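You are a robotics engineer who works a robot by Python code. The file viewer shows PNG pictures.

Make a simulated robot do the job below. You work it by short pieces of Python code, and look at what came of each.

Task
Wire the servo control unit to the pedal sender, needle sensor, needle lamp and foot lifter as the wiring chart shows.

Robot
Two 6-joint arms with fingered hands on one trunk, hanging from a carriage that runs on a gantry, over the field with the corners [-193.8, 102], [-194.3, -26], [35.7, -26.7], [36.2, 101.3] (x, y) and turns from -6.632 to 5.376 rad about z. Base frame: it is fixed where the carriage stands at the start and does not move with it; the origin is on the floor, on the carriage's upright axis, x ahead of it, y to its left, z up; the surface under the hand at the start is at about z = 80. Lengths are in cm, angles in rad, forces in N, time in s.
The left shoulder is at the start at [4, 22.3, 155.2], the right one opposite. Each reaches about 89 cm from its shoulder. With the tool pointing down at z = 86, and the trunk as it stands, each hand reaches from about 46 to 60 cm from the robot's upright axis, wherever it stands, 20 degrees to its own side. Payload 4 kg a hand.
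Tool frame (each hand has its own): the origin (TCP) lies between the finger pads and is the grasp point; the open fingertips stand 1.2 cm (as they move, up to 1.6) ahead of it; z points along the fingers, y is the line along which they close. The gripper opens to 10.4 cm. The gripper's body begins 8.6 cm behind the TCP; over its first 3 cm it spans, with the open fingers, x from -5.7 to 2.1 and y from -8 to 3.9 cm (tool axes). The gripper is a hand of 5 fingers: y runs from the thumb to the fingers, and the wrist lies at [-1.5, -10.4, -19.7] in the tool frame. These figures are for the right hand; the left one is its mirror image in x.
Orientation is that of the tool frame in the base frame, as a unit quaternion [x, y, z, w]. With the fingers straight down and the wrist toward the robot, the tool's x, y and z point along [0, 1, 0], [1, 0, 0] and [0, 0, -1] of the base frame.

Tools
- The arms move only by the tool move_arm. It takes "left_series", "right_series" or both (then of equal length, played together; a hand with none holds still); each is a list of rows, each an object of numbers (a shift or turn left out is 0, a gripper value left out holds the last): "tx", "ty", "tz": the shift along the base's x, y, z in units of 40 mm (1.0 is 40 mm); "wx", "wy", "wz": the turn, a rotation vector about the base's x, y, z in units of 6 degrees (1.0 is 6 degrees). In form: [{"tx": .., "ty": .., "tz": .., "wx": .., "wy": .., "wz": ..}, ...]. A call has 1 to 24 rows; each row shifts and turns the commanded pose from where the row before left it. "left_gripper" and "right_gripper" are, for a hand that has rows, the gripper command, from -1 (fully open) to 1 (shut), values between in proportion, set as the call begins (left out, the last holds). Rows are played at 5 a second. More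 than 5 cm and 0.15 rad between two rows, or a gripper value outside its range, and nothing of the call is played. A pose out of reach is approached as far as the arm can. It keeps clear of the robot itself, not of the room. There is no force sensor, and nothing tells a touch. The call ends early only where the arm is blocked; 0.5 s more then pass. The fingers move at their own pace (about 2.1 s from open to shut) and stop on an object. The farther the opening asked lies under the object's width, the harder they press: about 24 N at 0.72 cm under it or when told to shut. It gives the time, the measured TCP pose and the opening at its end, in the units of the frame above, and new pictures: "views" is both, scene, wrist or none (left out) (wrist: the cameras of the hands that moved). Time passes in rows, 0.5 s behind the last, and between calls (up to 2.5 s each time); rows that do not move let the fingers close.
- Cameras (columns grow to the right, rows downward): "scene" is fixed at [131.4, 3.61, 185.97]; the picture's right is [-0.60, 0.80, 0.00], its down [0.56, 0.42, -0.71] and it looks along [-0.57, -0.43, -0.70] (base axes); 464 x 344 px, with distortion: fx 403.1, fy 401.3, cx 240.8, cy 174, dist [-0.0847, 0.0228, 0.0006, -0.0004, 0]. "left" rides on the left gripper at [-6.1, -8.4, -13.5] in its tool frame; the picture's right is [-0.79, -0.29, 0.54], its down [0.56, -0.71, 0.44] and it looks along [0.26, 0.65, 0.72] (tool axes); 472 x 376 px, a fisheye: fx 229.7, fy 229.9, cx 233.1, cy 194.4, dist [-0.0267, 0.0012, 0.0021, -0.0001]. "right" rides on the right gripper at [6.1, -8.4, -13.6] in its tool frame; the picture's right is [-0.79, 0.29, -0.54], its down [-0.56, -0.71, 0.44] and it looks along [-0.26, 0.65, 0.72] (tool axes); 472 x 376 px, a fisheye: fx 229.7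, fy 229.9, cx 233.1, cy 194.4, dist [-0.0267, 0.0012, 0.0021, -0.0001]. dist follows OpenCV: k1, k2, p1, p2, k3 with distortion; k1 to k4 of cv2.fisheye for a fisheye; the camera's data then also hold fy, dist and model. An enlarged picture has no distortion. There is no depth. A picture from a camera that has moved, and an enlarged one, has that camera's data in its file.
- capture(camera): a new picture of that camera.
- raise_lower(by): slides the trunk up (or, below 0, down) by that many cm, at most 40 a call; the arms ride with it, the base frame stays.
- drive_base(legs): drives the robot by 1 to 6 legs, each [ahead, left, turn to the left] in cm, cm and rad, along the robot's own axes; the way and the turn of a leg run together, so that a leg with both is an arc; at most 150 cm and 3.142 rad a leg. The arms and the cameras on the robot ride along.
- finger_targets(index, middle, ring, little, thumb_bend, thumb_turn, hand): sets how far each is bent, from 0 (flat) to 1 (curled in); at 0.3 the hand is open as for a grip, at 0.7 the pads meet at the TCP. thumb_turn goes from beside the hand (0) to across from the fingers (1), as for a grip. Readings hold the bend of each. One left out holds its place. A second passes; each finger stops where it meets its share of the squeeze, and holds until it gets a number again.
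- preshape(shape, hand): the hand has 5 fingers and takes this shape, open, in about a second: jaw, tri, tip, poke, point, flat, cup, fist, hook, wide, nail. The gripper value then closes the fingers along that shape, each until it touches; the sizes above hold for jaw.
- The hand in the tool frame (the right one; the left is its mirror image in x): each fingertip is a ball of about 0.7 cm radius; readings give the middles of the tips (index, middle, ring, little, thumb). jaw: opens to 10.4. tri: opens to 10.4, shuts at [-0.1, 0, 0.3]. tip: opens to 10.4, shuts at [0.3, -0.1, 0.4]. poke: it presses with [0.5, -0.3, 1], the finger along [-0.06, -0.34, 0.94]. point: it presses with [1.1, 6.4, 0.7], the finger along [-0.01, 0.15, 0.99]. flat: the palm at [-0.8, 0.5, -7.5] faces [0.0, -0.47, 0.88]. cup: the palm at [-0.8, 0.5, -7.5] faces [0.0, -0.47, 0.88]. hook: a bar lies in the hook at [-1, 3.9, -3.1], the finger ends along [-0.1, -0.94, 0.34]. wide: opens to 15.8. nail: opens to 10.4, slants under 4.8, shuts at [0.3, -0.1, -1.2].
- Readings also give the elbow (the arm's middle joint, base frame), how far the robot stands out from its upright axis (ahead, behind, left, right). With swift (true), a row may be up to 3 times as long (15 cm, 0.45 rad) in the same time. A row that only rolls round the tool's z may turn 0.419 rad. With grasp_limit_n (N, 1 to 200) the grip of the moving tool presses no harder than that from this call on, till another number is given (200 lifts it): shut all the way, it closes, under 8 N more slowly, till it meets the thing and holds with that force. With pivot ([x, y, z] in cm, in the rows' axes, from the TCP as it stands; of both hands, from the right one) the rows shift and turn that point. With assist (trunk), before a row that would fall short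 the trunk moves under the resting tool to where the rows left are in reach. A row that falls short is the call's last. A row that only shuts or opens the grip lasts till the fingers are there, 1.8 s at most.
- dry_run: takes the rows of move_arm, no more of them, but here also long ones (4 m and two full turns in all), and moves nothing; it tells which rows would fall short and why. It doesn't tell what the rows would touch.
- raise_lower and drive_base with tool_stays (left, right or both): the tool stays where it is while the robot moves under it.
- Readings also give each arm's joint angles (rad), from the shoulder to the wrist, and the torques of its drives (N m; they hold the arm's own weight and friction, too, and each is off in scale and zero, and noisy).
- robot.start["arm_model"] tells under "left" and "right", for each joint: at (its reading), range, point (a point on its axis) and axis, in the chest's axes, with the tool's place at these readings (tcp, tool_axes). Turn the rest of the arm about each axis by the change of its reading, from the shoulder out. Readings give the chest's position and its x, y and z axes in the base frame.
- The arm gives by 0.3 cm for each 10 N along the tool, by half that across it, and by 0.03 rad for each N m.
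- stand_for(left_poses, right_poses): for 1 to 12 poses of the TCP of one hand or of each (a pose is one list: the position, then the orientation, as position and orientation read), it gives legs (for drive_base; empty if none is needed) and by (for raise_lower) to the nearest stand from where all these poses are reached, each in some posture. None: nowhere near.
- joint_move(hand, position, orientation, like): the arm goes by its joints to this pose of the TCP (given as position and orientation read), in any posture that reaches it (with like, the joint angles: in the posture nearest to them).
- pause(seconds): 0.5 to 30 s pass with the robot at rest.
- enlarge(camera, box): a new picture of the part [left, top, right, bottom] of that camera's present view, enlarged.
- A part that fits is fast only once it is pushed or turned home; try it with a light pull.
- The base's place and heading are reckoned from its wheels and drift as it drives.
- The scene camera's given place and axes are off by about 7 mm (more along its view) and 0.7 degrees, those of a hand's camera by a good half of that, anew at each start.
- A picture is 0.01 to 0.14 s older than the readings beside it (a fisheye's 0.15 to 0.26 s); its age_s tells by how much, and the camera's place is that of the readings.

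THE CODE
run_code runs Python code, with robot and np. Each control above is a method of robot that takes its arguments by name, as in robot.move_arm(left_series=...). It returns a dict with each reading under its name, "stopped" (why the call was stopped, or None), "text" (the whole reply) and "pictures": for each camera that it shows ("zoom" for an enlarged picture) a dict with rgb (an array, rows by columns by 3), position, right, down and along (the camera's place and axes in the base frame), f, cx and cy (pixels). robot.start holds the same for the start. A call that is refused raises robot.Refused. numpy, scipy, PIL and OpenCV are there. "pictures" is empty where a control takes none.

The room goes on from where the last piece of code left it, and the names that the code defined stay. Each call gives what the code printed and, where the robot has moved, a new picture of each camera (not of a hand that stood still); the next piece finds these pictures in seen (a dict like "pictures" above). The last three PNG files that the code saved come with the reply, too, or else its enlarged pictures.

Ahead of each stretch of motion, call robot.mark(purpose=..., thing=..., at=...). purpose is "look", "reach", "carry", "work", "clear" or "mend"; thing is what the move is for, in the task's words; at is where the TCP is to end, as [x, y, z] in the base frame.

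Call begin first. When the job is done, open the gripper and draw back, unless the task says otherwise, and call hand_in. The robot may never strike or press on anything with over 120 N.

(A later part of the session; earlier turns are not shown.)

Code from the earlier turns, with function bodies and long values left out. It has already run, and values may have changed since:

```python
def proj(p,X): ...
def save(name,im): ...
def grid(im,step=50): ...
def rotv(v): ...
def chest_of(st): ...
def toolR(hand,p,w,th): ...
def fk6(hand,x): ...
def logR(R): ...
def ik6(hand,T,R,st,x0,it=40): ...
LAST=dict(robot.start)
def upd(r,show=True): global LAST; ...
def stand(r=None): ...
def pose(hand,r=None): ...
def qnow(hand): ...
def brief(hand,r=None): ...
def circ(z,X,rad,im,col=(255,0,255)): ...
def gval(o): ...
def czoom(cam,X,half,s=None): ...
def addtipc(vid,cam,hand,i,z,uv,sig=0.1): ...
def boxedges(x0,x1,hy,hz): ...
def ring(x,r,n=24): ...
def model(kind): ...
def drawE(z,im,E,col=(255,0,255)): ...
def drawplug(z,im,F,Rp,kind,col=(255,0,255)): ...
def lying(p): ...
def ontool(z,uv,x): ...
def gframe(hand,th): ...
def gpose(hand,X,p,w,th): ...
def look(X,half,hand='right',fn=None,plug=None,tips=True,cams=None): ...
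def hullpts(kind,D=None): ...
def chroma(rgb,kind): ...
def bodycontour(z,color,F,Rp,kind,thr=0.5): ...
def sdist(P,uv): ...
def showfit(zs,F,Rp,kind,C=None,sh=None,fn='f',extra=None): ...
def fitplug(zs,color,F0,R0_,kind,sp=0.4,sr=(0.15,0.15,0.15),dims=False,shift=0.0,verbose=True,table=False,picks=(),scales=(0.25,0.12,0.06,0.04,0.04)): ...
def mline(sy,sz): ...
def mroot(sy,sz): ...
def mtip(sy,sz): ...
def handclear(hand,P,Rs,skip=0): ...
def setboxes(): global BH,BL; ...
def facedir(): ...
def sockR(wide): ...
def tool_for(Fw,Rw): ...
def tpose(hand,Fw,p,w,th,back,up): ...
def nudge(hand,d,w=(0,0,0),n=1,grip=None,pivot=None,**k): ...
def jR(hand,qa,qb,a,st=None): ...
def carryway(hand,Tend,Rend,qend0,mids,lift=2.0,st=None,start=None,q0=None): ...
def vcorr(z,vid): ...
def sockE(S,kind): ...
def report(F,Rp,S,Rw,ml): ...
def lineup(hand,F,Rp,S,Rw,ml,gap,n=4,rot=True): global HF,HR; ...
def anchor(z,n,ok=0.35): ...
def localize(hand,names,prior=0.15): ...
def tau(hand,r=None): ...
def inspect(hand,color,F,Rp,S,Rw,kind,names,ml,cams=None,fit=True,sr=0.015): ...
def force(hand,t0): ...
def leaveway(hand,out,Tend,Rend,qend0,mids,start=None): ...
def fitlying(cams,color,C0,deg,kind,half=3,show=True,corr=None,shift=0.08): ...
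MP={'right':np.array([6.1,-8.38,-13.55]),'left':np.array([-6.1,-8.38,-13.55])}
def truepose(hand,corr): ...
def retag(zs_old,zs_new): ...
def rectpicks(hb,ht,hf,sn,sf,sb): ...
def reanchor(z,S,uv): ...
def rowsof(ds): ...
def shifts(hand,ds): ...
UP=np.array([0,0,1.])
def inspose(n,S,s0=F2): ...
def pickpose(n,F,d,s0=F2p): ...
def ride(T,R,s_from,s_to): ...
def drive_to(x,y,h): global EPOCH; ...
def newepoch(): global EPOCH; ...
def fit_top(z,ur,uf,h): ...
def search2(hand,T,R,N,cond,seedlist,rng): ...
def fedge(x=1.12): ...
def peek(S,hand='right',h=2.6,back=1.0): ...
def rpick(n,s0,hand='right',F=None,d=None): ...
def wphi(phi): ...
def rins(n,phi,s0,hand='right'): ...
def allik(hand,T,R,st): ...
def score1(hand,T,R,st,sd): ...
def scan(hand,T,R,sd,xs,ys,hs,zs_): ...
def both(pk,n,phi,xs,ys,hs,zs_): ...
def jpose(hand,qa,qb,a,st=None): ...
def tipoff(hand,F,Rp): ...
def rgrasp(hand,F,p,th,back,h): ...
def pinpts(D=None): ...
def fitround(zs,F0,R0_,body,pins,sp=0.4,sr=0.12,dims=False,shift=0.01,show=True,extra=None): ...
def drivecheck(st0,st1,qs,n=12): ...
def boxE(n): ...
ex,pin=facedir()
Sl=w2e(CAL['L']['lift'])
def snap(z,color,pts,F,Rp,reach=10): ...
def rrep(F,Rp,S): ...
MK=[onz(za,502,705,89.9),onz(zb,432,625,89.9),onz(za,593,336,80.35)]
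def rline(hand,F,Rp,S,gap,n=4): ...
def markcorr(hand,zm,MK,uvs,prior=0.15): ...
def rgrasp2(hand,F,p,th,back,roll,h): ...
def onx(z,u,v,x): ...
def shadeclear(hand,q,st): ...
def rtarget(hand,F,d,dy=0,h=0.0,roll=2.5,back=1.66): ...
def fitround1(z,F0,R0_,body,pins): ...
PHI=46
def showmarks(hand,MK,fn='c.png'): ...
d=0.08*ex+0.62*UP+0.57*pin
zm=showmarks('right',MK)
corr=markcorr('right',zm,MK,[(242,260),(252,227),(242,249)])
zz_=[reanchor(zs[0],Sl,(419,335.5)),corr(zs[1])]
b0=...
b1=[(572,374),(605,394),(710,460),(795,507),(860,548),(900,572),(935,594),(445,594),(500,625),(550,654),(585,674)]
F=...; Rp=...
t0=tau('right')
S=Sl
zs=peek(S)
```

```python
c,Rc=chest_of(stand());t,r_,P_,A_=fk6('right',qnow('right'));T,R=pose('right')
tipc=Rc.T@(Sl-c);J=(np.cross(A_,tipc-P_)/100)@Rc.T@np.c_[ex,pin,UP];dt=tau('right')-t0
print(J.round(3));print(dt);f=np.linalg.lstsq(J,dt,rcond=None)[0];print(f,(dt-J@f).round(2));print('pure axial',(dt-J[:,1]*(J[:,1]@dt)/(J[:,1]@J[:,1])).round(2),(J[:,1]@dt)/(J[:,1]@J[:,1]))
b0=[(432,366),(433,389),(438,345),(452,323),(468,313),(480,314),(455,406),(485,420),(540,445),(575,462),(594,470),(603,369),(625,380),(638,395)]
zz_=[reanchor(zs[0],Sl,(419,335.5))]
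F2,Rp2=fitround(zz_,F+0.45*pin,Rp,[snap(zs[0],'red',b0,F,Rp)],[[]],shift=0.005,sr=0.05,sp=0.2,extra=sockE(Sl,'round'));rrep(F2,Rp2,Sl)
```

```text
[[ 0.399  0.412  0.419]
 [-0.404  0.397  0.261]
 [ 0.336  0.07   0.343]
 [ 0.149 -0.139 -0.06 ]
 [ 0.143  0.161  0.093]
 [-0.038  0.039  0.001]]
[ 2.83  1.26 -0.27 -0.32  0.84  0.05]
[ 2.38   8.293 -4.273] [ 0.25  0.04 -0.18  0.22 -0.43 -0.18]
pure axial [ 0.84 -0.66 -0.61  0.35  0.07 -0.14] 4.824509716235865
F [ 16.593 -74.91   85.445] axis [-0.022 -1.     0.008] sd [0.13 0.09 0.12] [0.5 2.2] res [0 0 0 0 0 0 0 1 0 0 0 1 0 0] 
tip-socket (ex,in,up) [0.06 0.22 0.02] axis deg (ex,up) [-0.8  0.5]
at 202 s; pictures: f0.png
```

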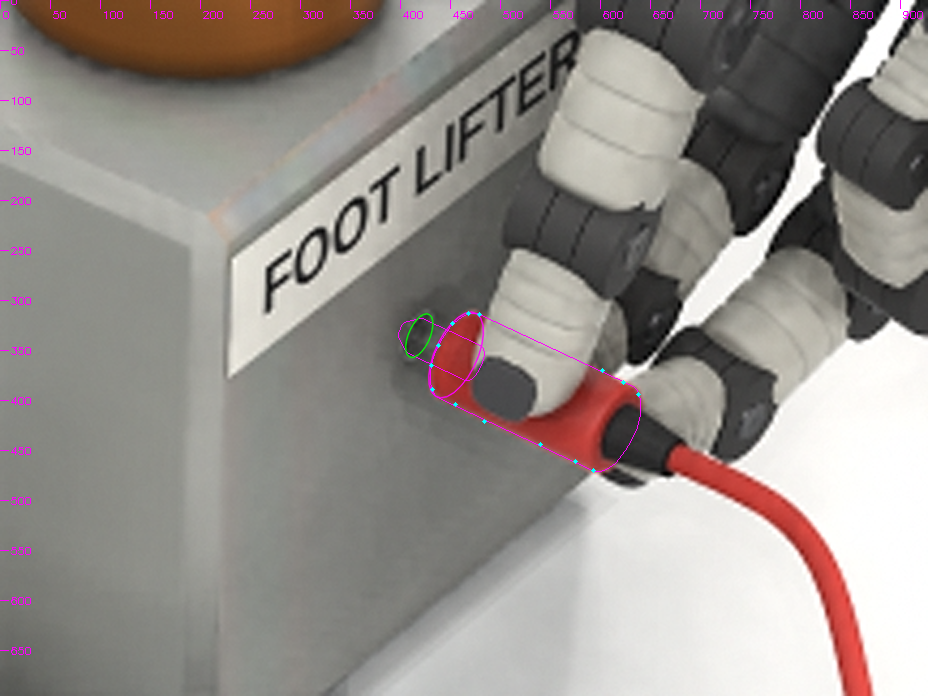

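```python
upd(robot.move_arm(right_series=rowsof([0*pin,0.25*pin+0.02*UP,0.3*pin+0.02*UP,0.3*pin+0.01*UP]),right_gripper=1.0,grasp_limit_n=22));brief('right');force('right',t0)
zs=peek(S)
```

```text
t 203.0 pos [15.86, -73.74, 85.72] open 0.61 q [ 0.002  0.51   1.445  0.506 -1.292  2.332] chest [19.88, -8.91, 142.81] stopped None
 tips [[0.54, 0.82, 0.34], [-1.04, 0.9, 0.28], [-2.71, -0.46, -6.52], [-4.36, -0.69, -7.06], [-0.21, -1.14, 0.24]] bend [0.7, 0.69, 1.0, 1.0, 0.66, 1.0] tau [14.38, 8.41, 0.88, 5.25, -2.37, 2.9, 0.29]
force by the hand (ex,in,up) N [ 4.4 17.7 -9.3]
at 203 s; pictures: scene, right, a.png, b.png
```

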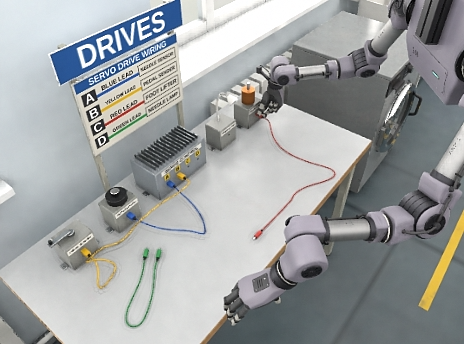

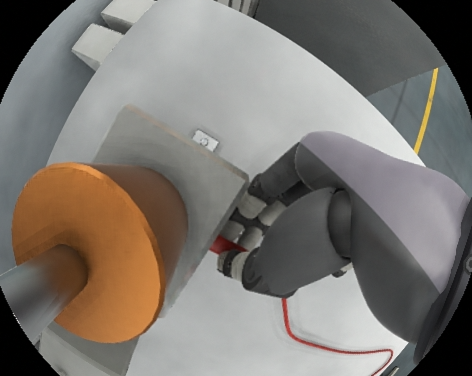

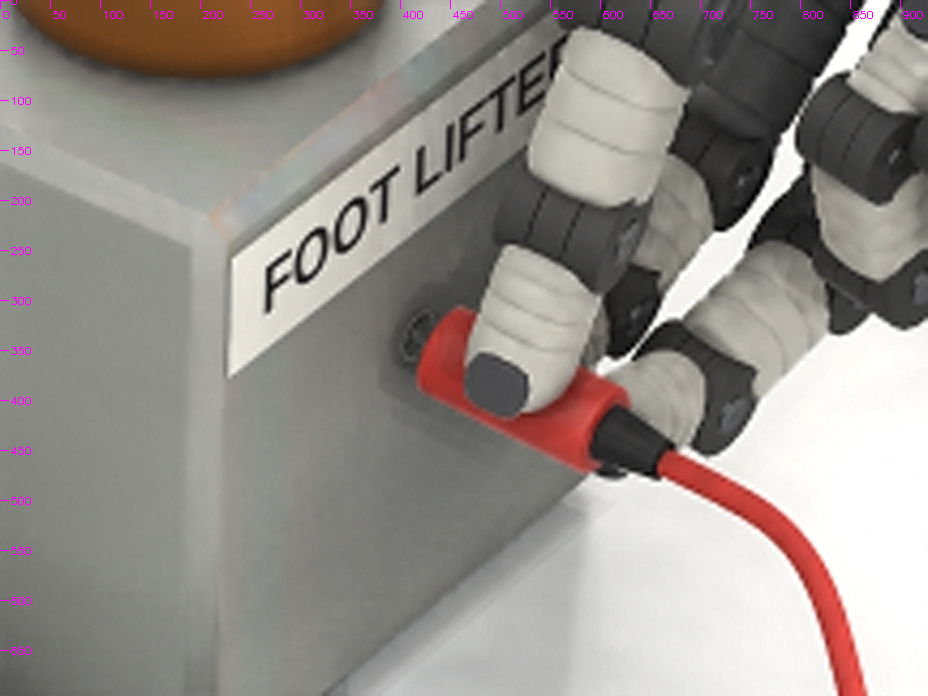

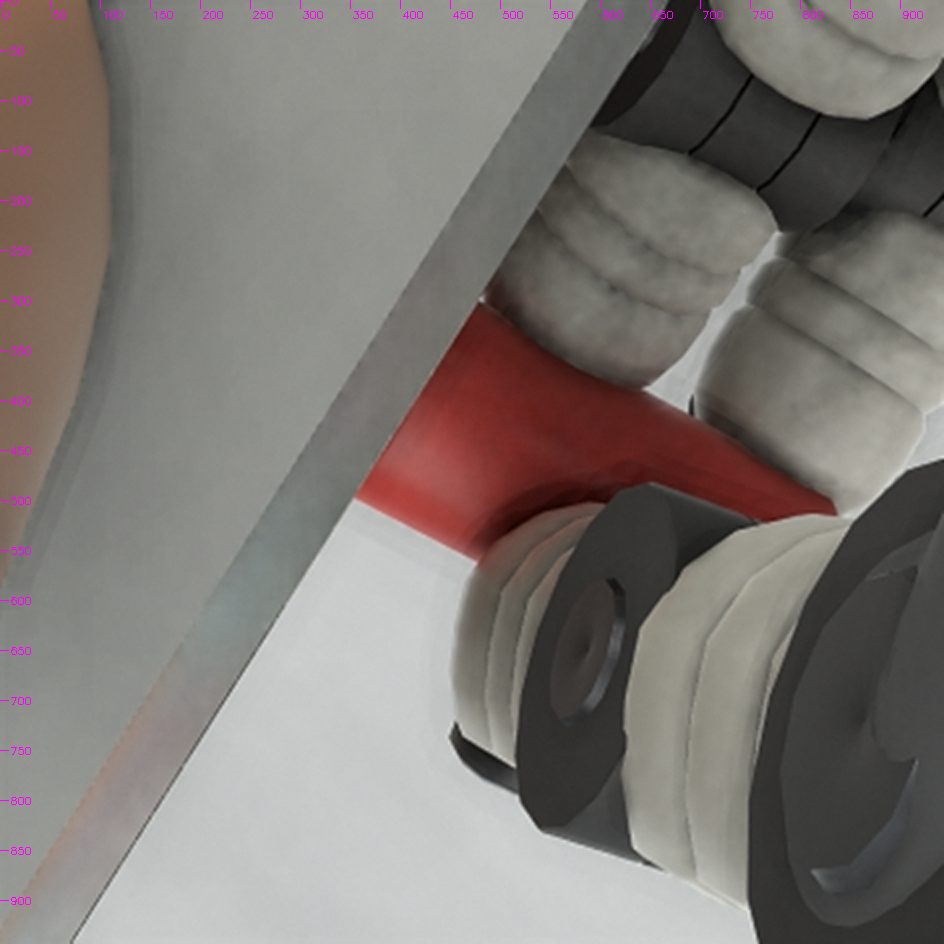

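```python
zt=-wphi(PHI)
upd(robot.move_arm(right_series=rowsof([0.2*pin+0.08*zt,0.3*pin+0.05*zt,0.3*pin+0.02*zt])));brief('right');force('right',t0);print(tau('right')-t0)
zs=peek(S)
```

```text
t 204.0 pos [15.56, -74.49, 85.95] open 0.54 q [ 0.016  0.522  1.429  0.522 -1.295  2.327] chest [19.83, -8.92, 142.82] stopped None
 tips [[0.54, 0.29, 0.25], [-1.0, 0.82, 0.32], [-2.71, -0.46, -6.52], [-4.36, -0.69, -7.06], [-0.18, -0.73, 0.17]] bend [0.72, 0.7, 1.0, 1.0, 0.67, 1.0] tau [14.48, 7.64, 0.74, 5.52, -1.91, 3.68, 0.15]
force by the hand (ex,in,up) N [  6.2  18.6 -11. ]
[ 5.4   2.07 -0.06 -0.75  3.5   0.19]
at 204 s; pictures: scene, right, a.png, b.png
```

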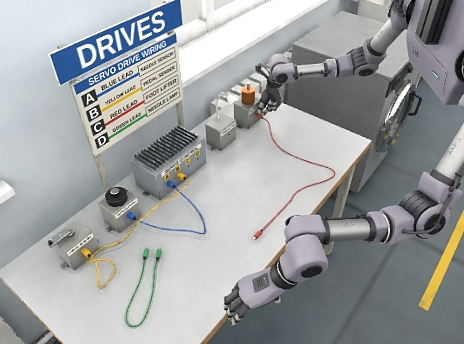

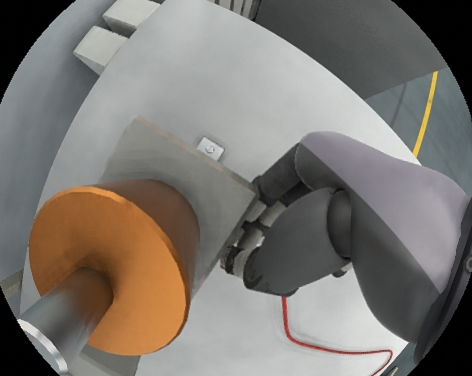

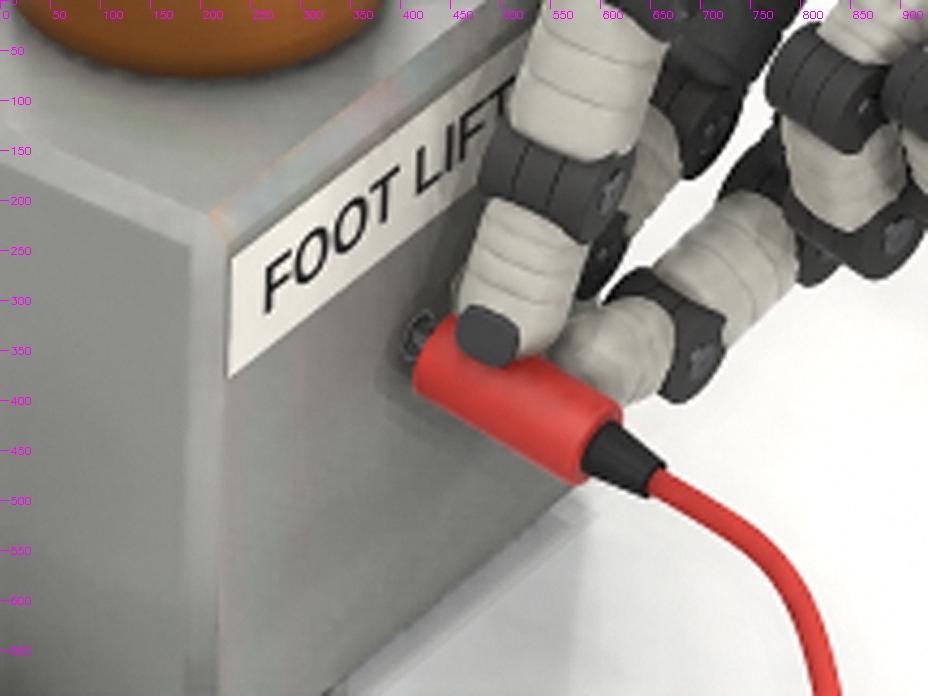

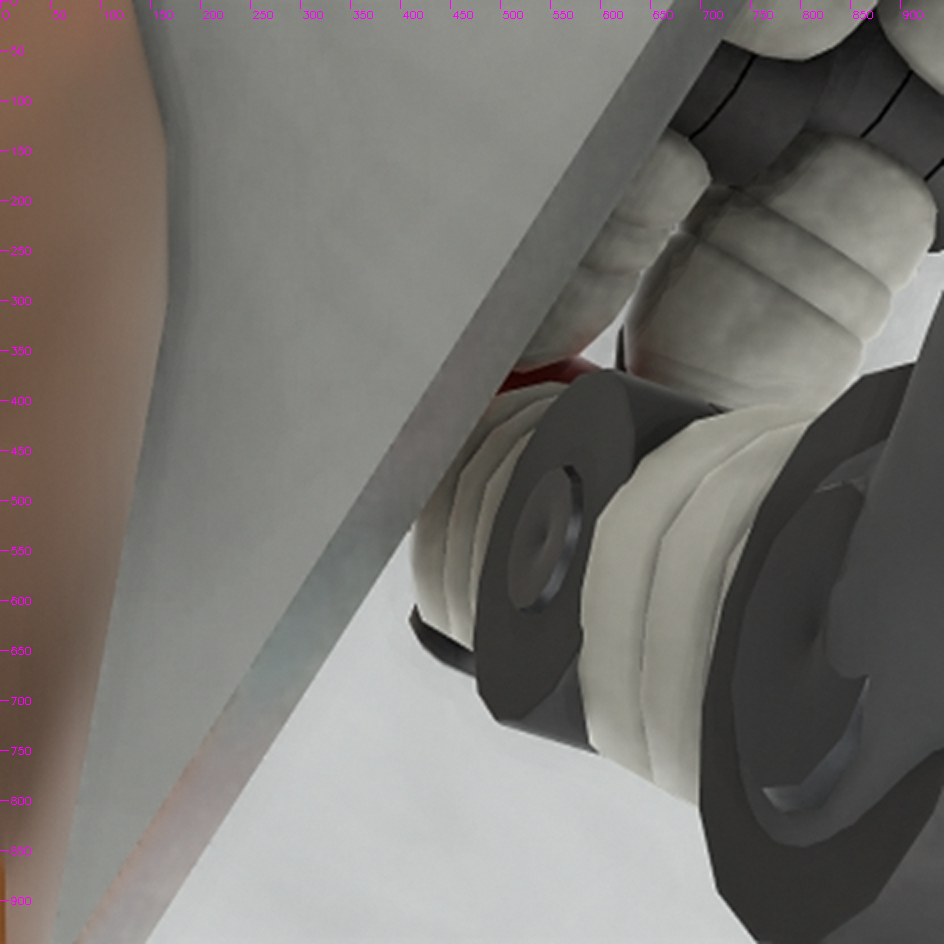

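```python
robot.mark(purpose='mend',thing='red plug half in the foot lifter: grip it deeper',at=[float(v) for v in pose('right')[0]-0.7*pin])
upd(robot.move_arm(right_series=rowsof([-0.6*pin,-0.55*pin,-0.35*pin,-0.2*pin,0*pin]),right_gripper=float(gval(2.2))));brief('right');force('right',t0);print(tau('right')-t0)
zs=peek(S)
```

```text
t 205.2 pos [15.9, -73.42, 85.96] open 2.43 q [-0.021  0.511  1.478  0.501 -1.295  2.353] chest [19.99, -9.19, 142.78] stopped None
 tips [[0.66, 1.89, 0.39], [-0.99, 1.81, 0.36], [-2.57, -0.71, -5.46], [-4.17, -1.01, -6.26], [0.03, -1.9, 0.3]] bend [0.61, 0.62, 0.95, 0.96, 0.6, 1.0] tau [9.41, 5.9, 0.98, 5.06, -0.94, 0.22, -0.14]
force by the hand (ex,in,up) N [ 0.3  2.  -1.8]
[ 0.33  0.33 -0.52  0.22  0.04 -0.1 ]
at 205 s; pictures: scene, right, a.png, b.png
```

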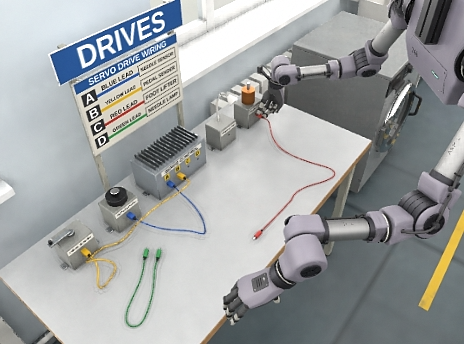

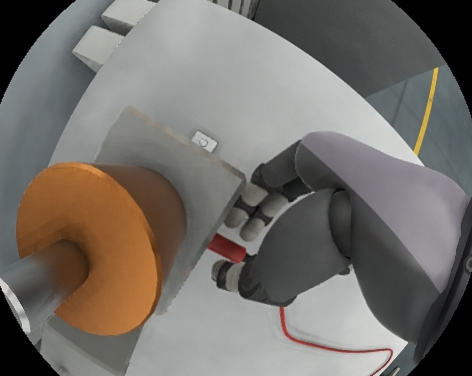

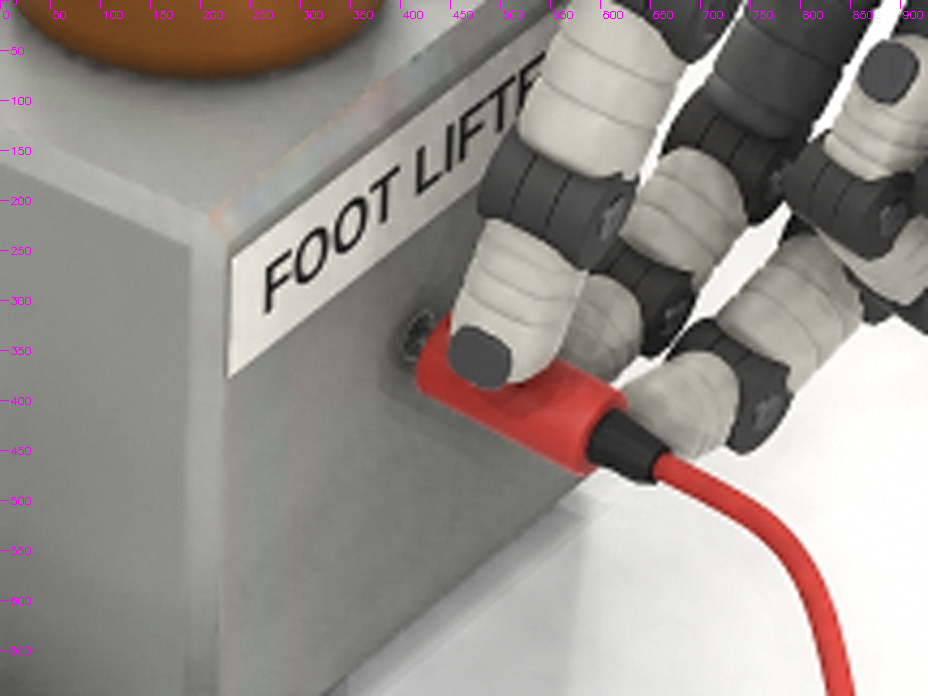

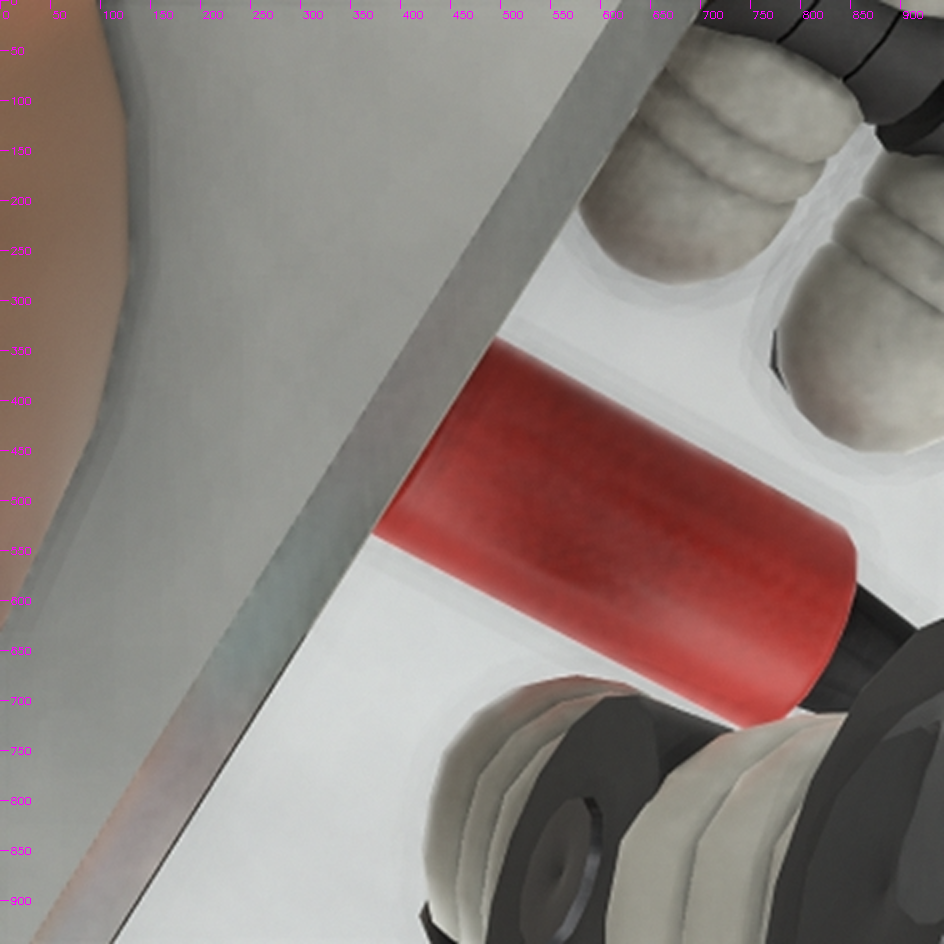

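```python
zm=showmarks('right',MK)
zb_=[czoom('scene',Sl-2.5*pin,2.6,2),czoom('right',Sl-2.5*pin,3.0,2)]
save('a.png',grid(zb_[0]['rgb']));save('b.png',grid(zb_[1]['rgb']));print(proj(zb_[0],Sl))
```

```text
[237.444 238.213]
[241.17  230.108]
[235.62  235.931]
[[328.157 274.292]]
at 205 s; pictures: c.png, a.png, b.png
```

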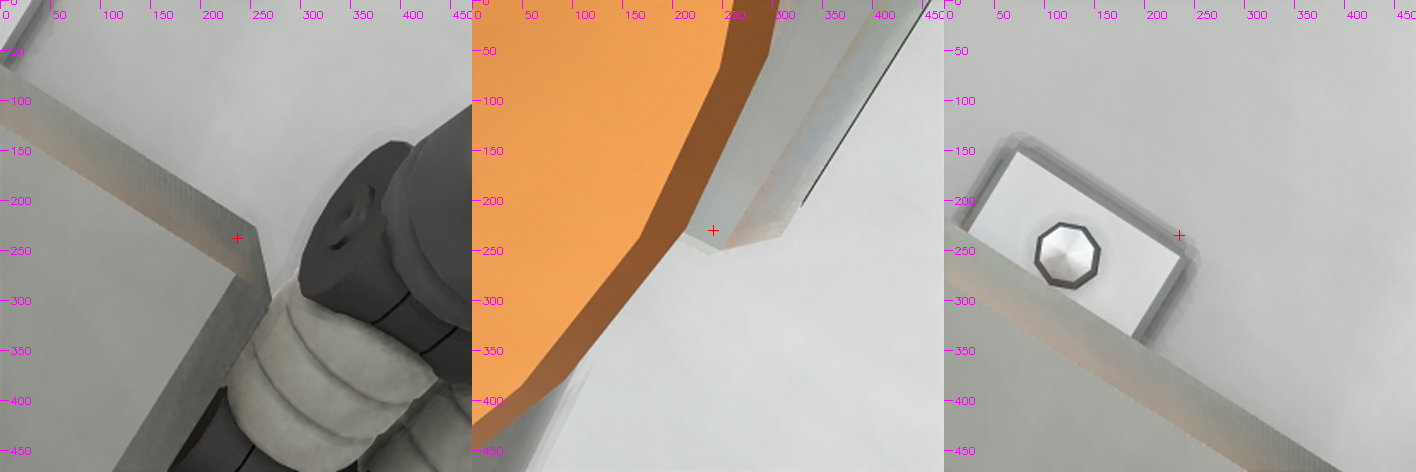

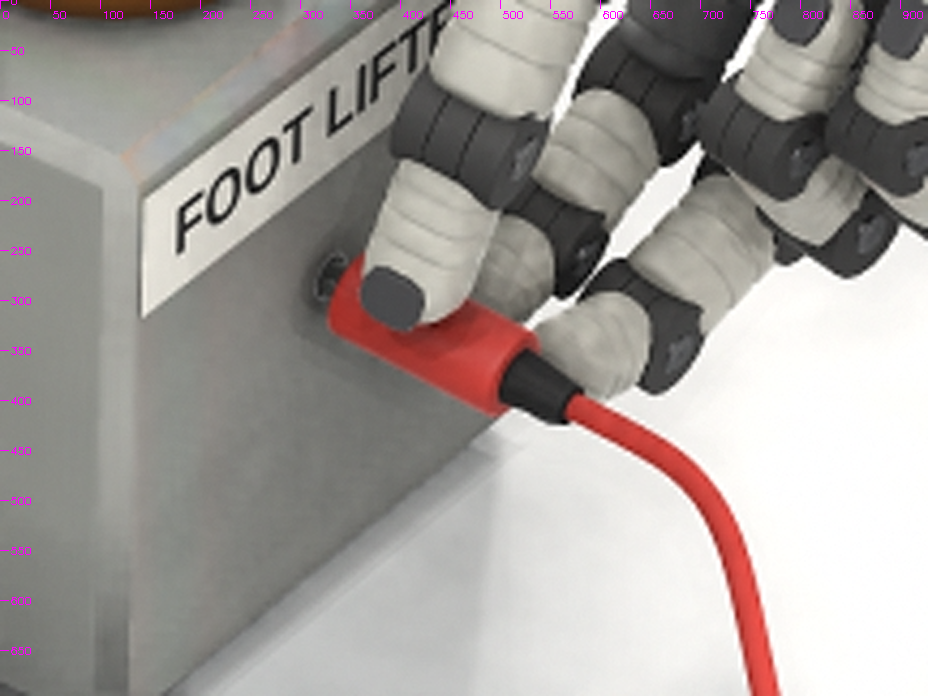

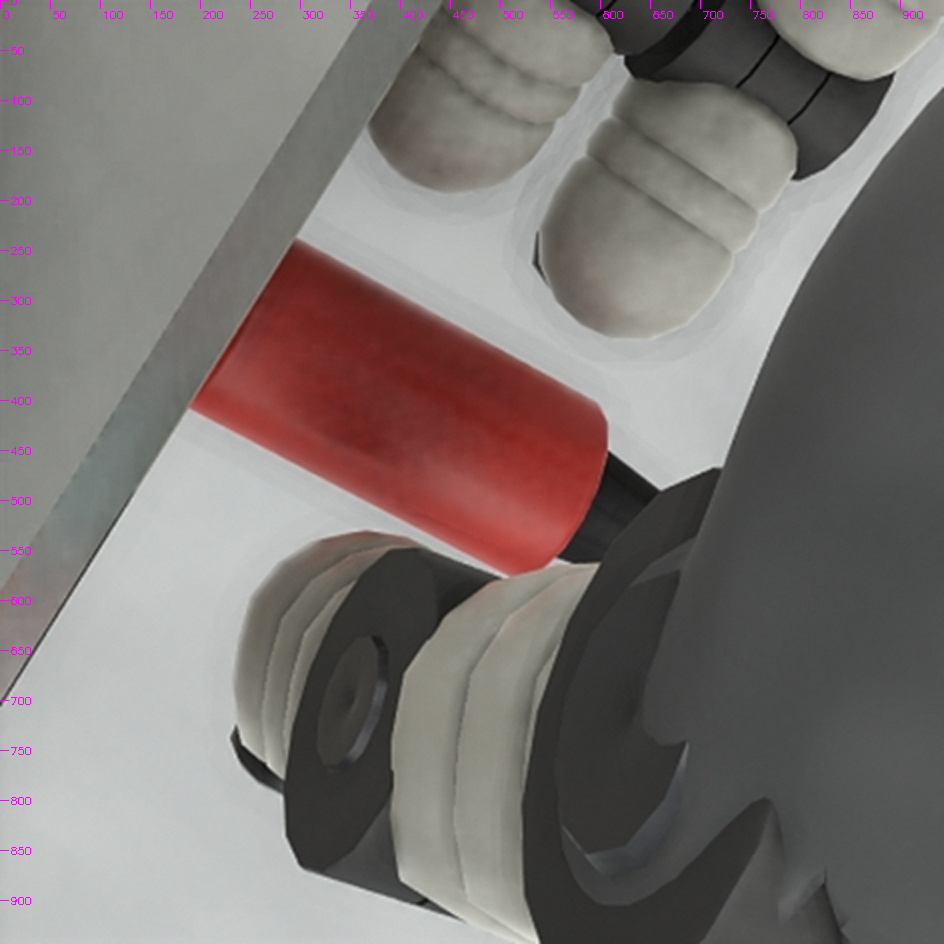

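```python
corr=markcorr('right',zm,MK,[(236,274),(248,248),(237,257)]);Tt,Rt=truepose('right',corr)
zz_=[reanchor(zb_[0],Sl,(331,276)),corr(zb_[1])]
F=Sl-0.47*pin
b0=[(329,305),(331,324),(337,283),(350,264),(355,342),(390,360),(430,380),(470,402),(492,413),(490,309),(515,322),(535,337)]
b1=[(320,250),(400,294),(480,338),(560,382),(590,399),(606,430),(603,470),(575,530),(545,565),(215,421),(300,466),(380,509),(440,541),(490,567)]
F,Rp=fitround(zz_,F,sockR(-wphi(PHI)),[snap(zb_[0],'red',b0,F,Rp),snap(zb_[1],'red',b1,F,Rp)],[[],[]],shift=0.01,sr=0.1,extra=sockE(Sl,'round'));rrep(F,Rp,Sl)
print('in hand',Rt.T@(F-Tt),Rt.T@Rp[:,0])
def shoulderpose(hand,Fa,phi,back=3.55,th=8,yaw=15,M=(0.3,-0.03,0.34),delta=(0,0,0)):
    """thumb and index tip face each other across the boot, 'back' behind the plug's front Fa"""
    sg=1 if hand=='right' else -1;w=wphi(phi);R=rotv(w*np.radians(yaw)*sg)@toolR(hand,pin,w,np.radians(th))
    m=(np.array(M)+delta)*[sg,1,1];return np.array(Fa)-back*pin-R@m,R
DEL=np.array([-0.07,0.12,0.22])
Ts,Rs_=shoulderpose('right',Sl-0.46*pin,PHI,delta=DEL);print(Ts,Rs_.T@pin,Ts-Tt,np.degrees(logR(Rs_@Rt.T)))
print(ik6('right',Ts,Rs_,stand(),qnow('right')),handclear('right',[Ts,Ts+1.2*pin],[Rs_,Rs_]),Ts+Rs_@MP['right'])
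print(((Ts+(np.array([[0.6,0.85,0.38],[-1.0,0.85,0.38],[0,-0.95,0.3]])+DEL)@Rs_.T-Sl)@sockR(-wphi(PHI))).round(2))
```

```text
marks [-0.19 -0.12  0.12] [-0.02 -0.03  0.04] [0.006 0.004 0.002]
true-read [-0.04 -0.15  0.06] [0.07 0.05 0.12]
F [ 16.515 -75.197  85.37 ] axis [ 0.008 -0.996  0.093] sd [0.01 0.01 0.03] [0.7 0.5] res [ 0  0  1  0  0  0  0  0  0  0  0 -1  0  0  1  1  0 -1  1  1  0  0  0  0  0  0] 
tip-socket (ex,in,up) [0.01 0.5  0.03] axis deg (ex,up) [0.9 5.3]
in hand [1.474 0.029 1.146] [ 0.996 -0.028  0.08 ]
[ 16.287 -71.325  85.912] [ 0.957 -0.259  0.134] [ 0.431  2.25  -0.107] [ 12.311  -2.994 -12.705]
(array([-0.001,  0.537,  1.483,  0.681, -1.436,  2.569]), np.float64(9.795821135442312)) [(2.1, 'coil', 11), (1.6, 'coil', 10)] [ 10.851 -77.464 100.872]
[[-3.95 -0.93  0.  ]
 [-5.48 -0.52 -0.22]
 [-4.06  0.97 -0.  ]]
at 205 s; pictures: f0.png, f1.png
```

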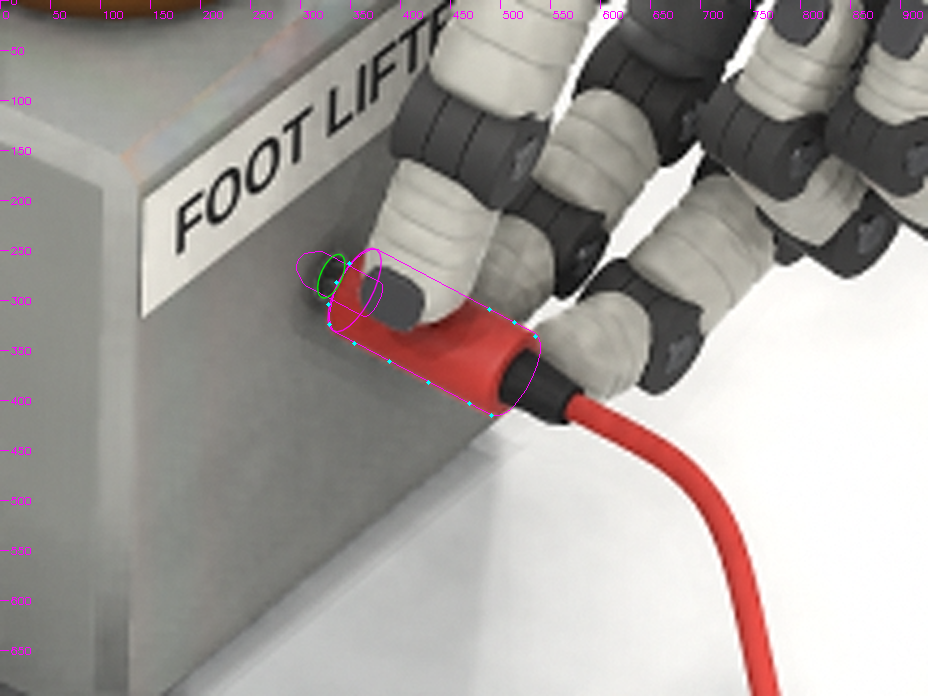

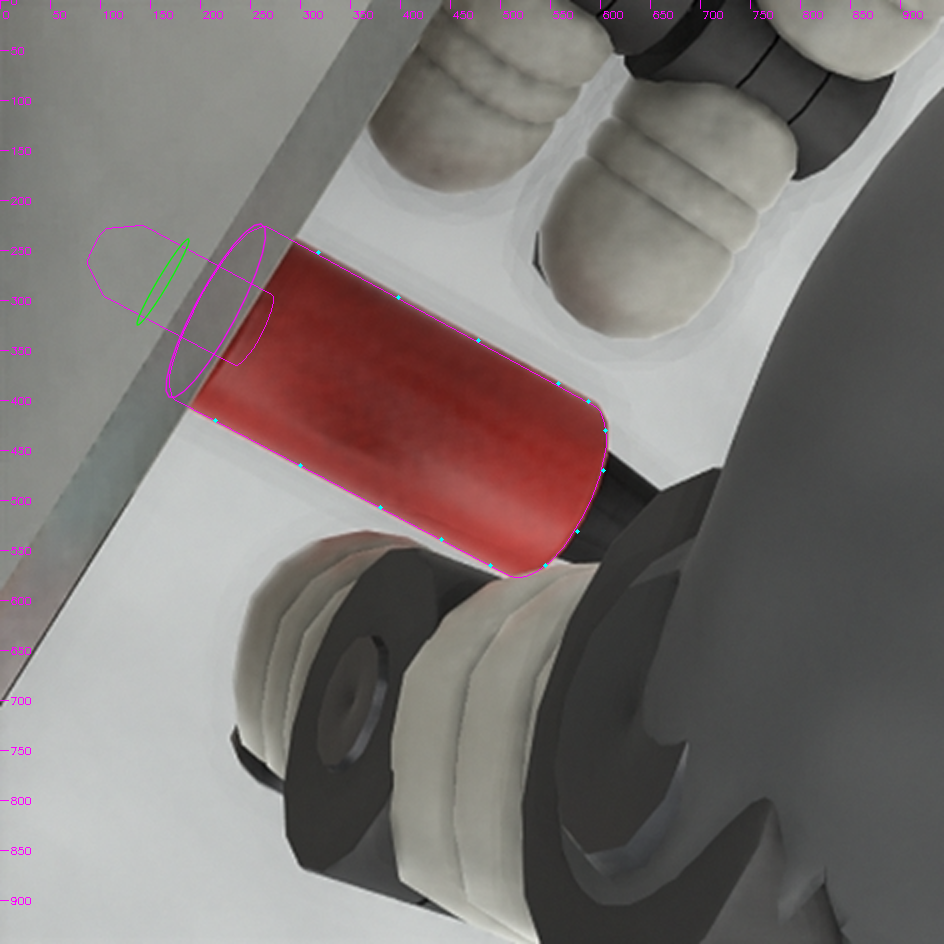

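```python
Ts,Rs_=shoulderpose('right',Sl-0.42*pin+0.2*wphi(PHI),PHI,delta=DEL)
T,R=pose('right');w=logR(Rs_@Rt.T);d=Ts-Tt
robot.mark(purpose='mend',thing='red plug: push on its shoulder',at=[float(v) for v in T+d])
nudge('right',d,w,n=4);upd(robot.pause(seconds=0.5));brief('right');t0=tau('right')
zm=showmarks('right',MK)
zb_=[czoom('scene',Sl-2.8*pin,2.6,2),czoom('right',Sl-3*pin,3.0,2)]
save('a.png',grid(zb_[0]['rgb']));save('b.png',grid(zb_[1]['rgb']))
```

```text
t 206.9 pos [16.5, -71.42, 85.81] open 2.38 q [ 0.009  0.527  1.473  0.668 -1.435  2.562] chest [19.99, -9.19, 142.79] stopped None
 tips [[0.66, 1.89, 0.39], [-0.99, 1.81, 0.36], [-2.57, -0.71, -5.46], [-4.17, -1.01, -6.26], [0.03, -1.9, 0.3]] bend [0.61, 0.62, 0.95, 0.96, 0.6, 1.0] tau [10.03, 5.68, 0.9, 5.02, -0.86, -0.02, -0.11]
[242.469 239.819]
[242.406 219.118]
[242.079 239.781]
at 207 s; pictures: scene, right, c.png, a.png, b.png
```

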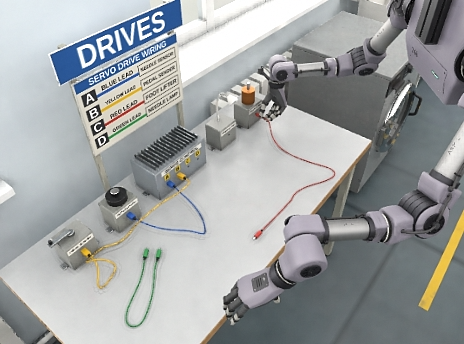

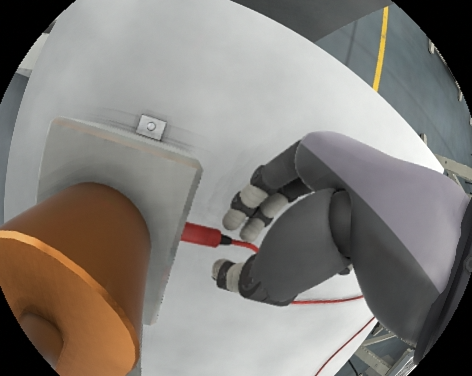

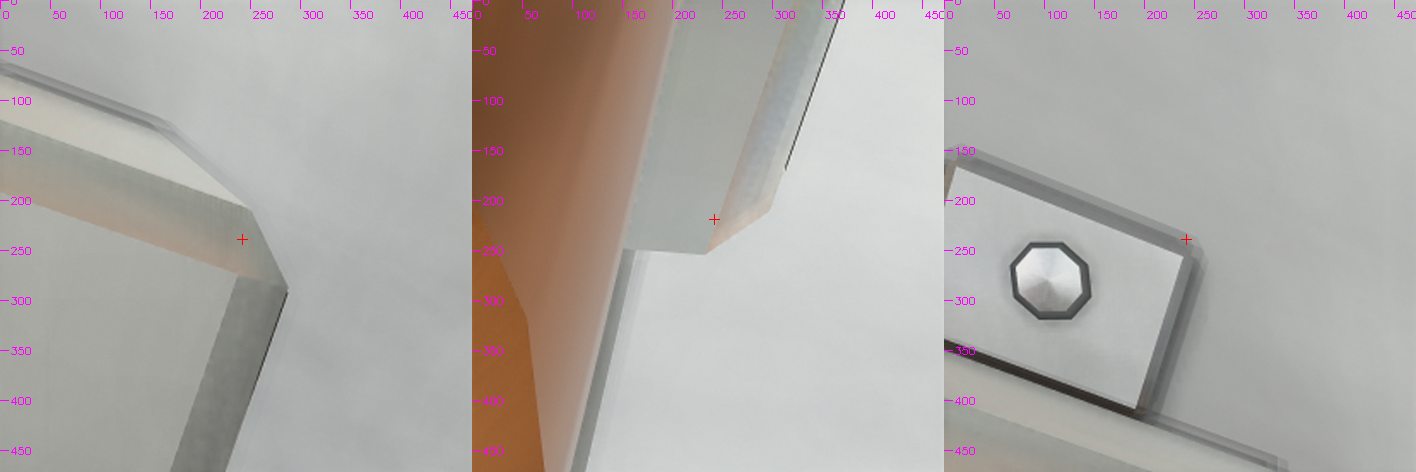

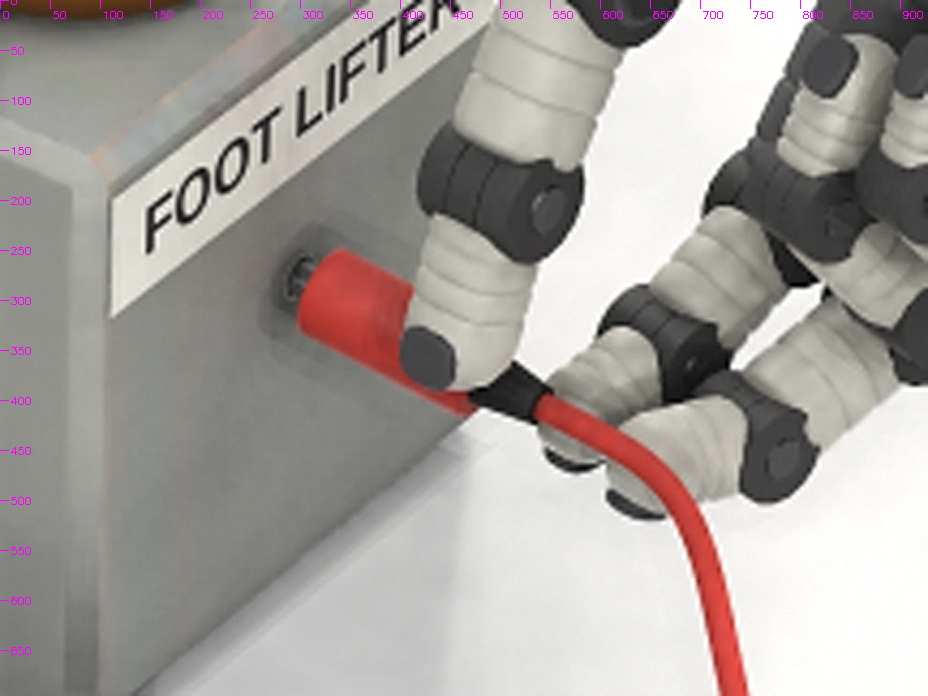

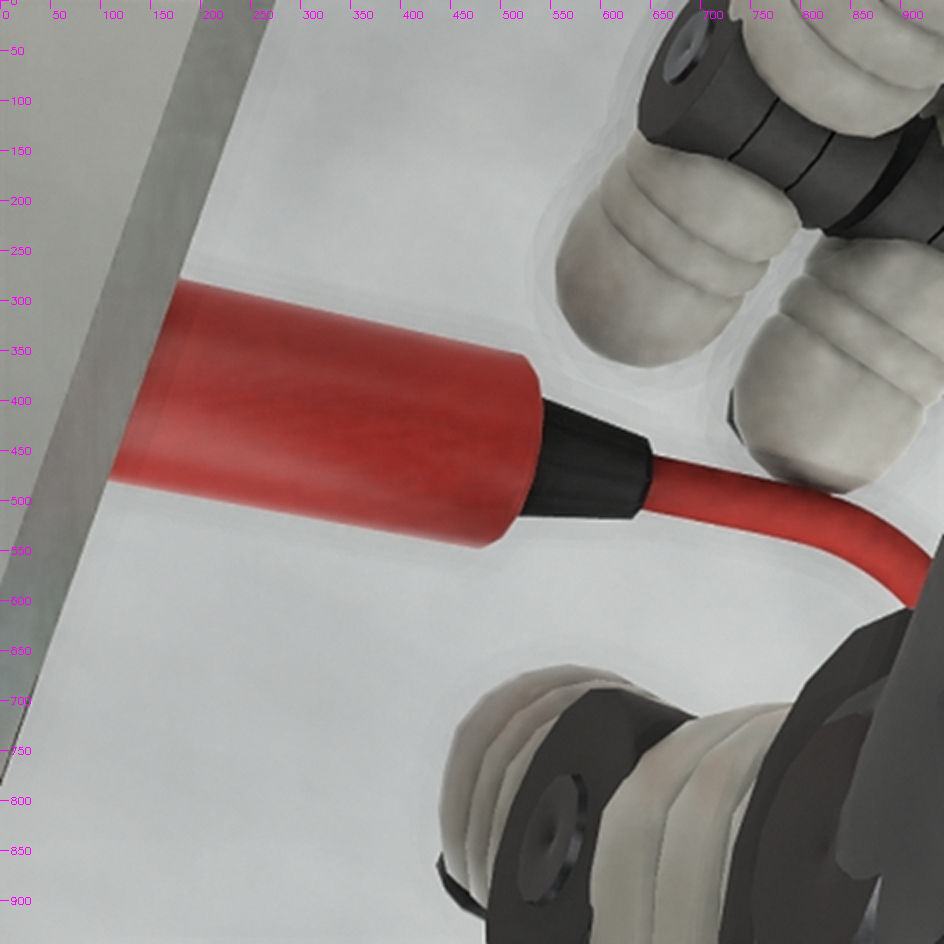

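```python
corr=markcorr('right',zm,MK,[(238,274),(234,253),(240,256)]);Tt,Rt=truepose('right',corr)
zz_=[reanchor(zb_[0],Sl,(299,276)),corr(zb_[1])];Bf=sockR(-wphi(PHI))
tp=Tt+(np.array(LAST['right_fingertips'])[[0,1,4]]+DEL)@Rt.T;print(((tp-Sl)@Bf).round(2));print('boot',((F-3.4*Rp[:,0]-Sl)@Bf).round(2))
for z,fn in zip(zz_,'ab'):
    im=z['rgb'].copy();drawplug(z,im,F,Rp,'round')
    for p_,r_ in zip(tp,(0.68,0.68,0.78)):circ(z,p_,r_,im,(0,200,200))
    save(fn+'.png',grid(im))
```

```text
marks [-0.18 -0.02 -0.08] [-0.02 -0.05  0.06] [0.006 0.005 0.004]
true-read [-0.06  0.08 -0.02] [ 0.03 -0.05  0.12]
[[-4.14 -1.93 -0.19]
 [-5.7  -1.43 -0.39]
 [-3.78  1.9  -0.19]]
boot [-3.8  -0.31 -0.22]
at 207 s; pictures: a.png, b.png
```

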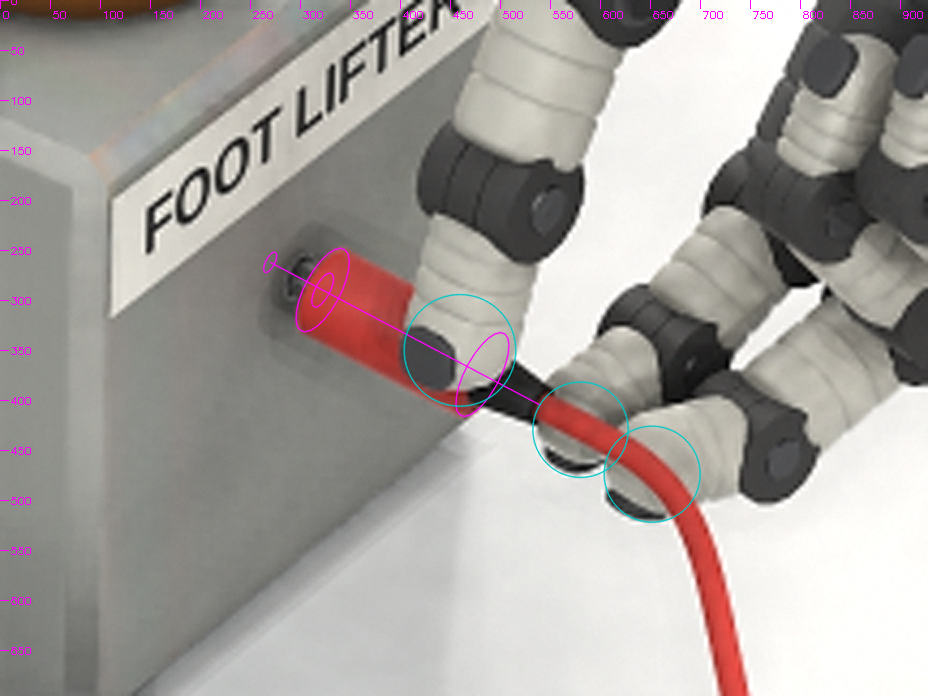

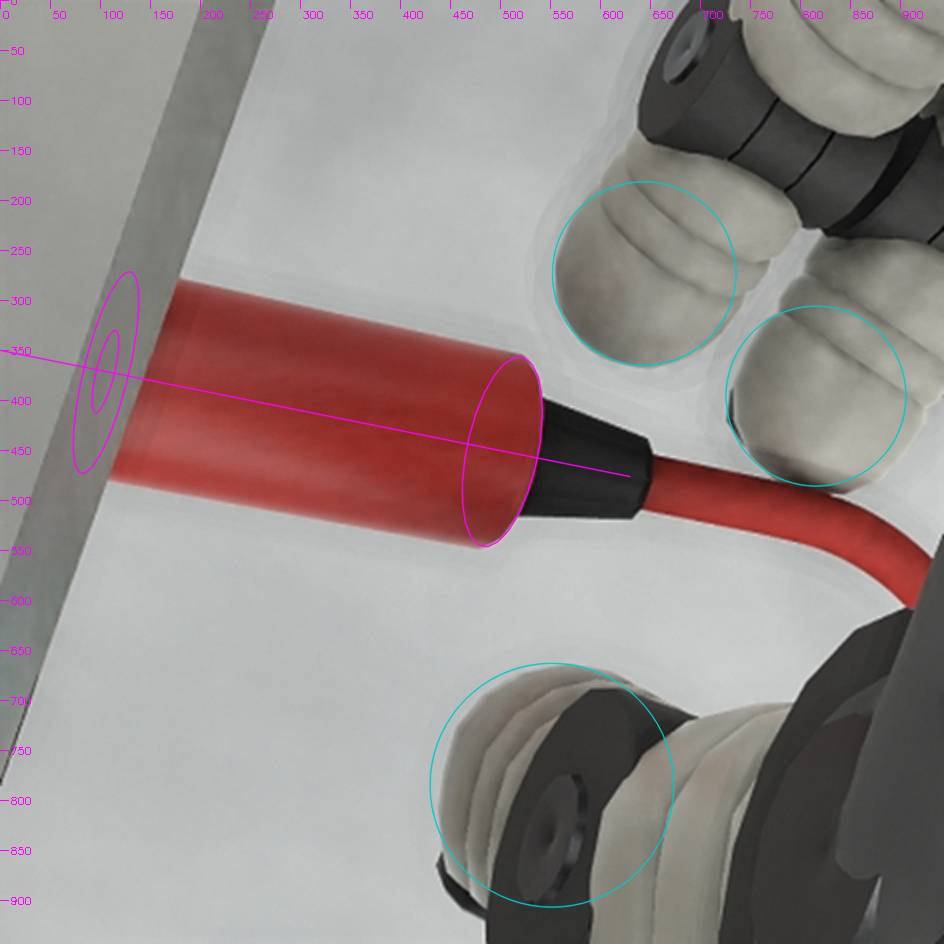

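```python
T,R=pose('right')
nudge('right',-0.15*UP+0.03*ex,wphi(PHI)*np.radians(2),n=1,pivot=R@np.array([0.3,0,0.35]))
upd(robot.finger_targets(index=0.72,thumb_bend=0.72,hand='right'));brief('right');print(tau('right')-t0)
zb_=[czoom('scene',Sl-2.8*pin,2.6,2),czoom('right',Sl-3*pin,3.0,2)]
save('a.png',grid(zb_[0]['rgb']));save('b.png',grid(zb_[1]['rgb']))
```

```text
t 208.7 pos [16.69, -71.2, 85.69] open 0.1 q [ 0.019  0.527  1.459  0.686 -1.447  2.583] chest [19.99, -9.18, 142.79] stopped None
 tips [[0.68, 1.04, 0.3], [-0.99, 1.81, 0.36], [-2.57, -0.71, -5.46], [-4.17, -1.01, -6.26], [0.19, -0.57, 0.23]] bend [0.69, 0.62, 0.95, 0.96, 0.71, 1.0] tau [10.26, 6.1, 0.96, 5.17, -0.96, -0.02, -0.02]
[ 0.23  0.42  0.15 -0.1   0.    0.09]
at 209 s; pictures: scene, right, a.png, b.png
```

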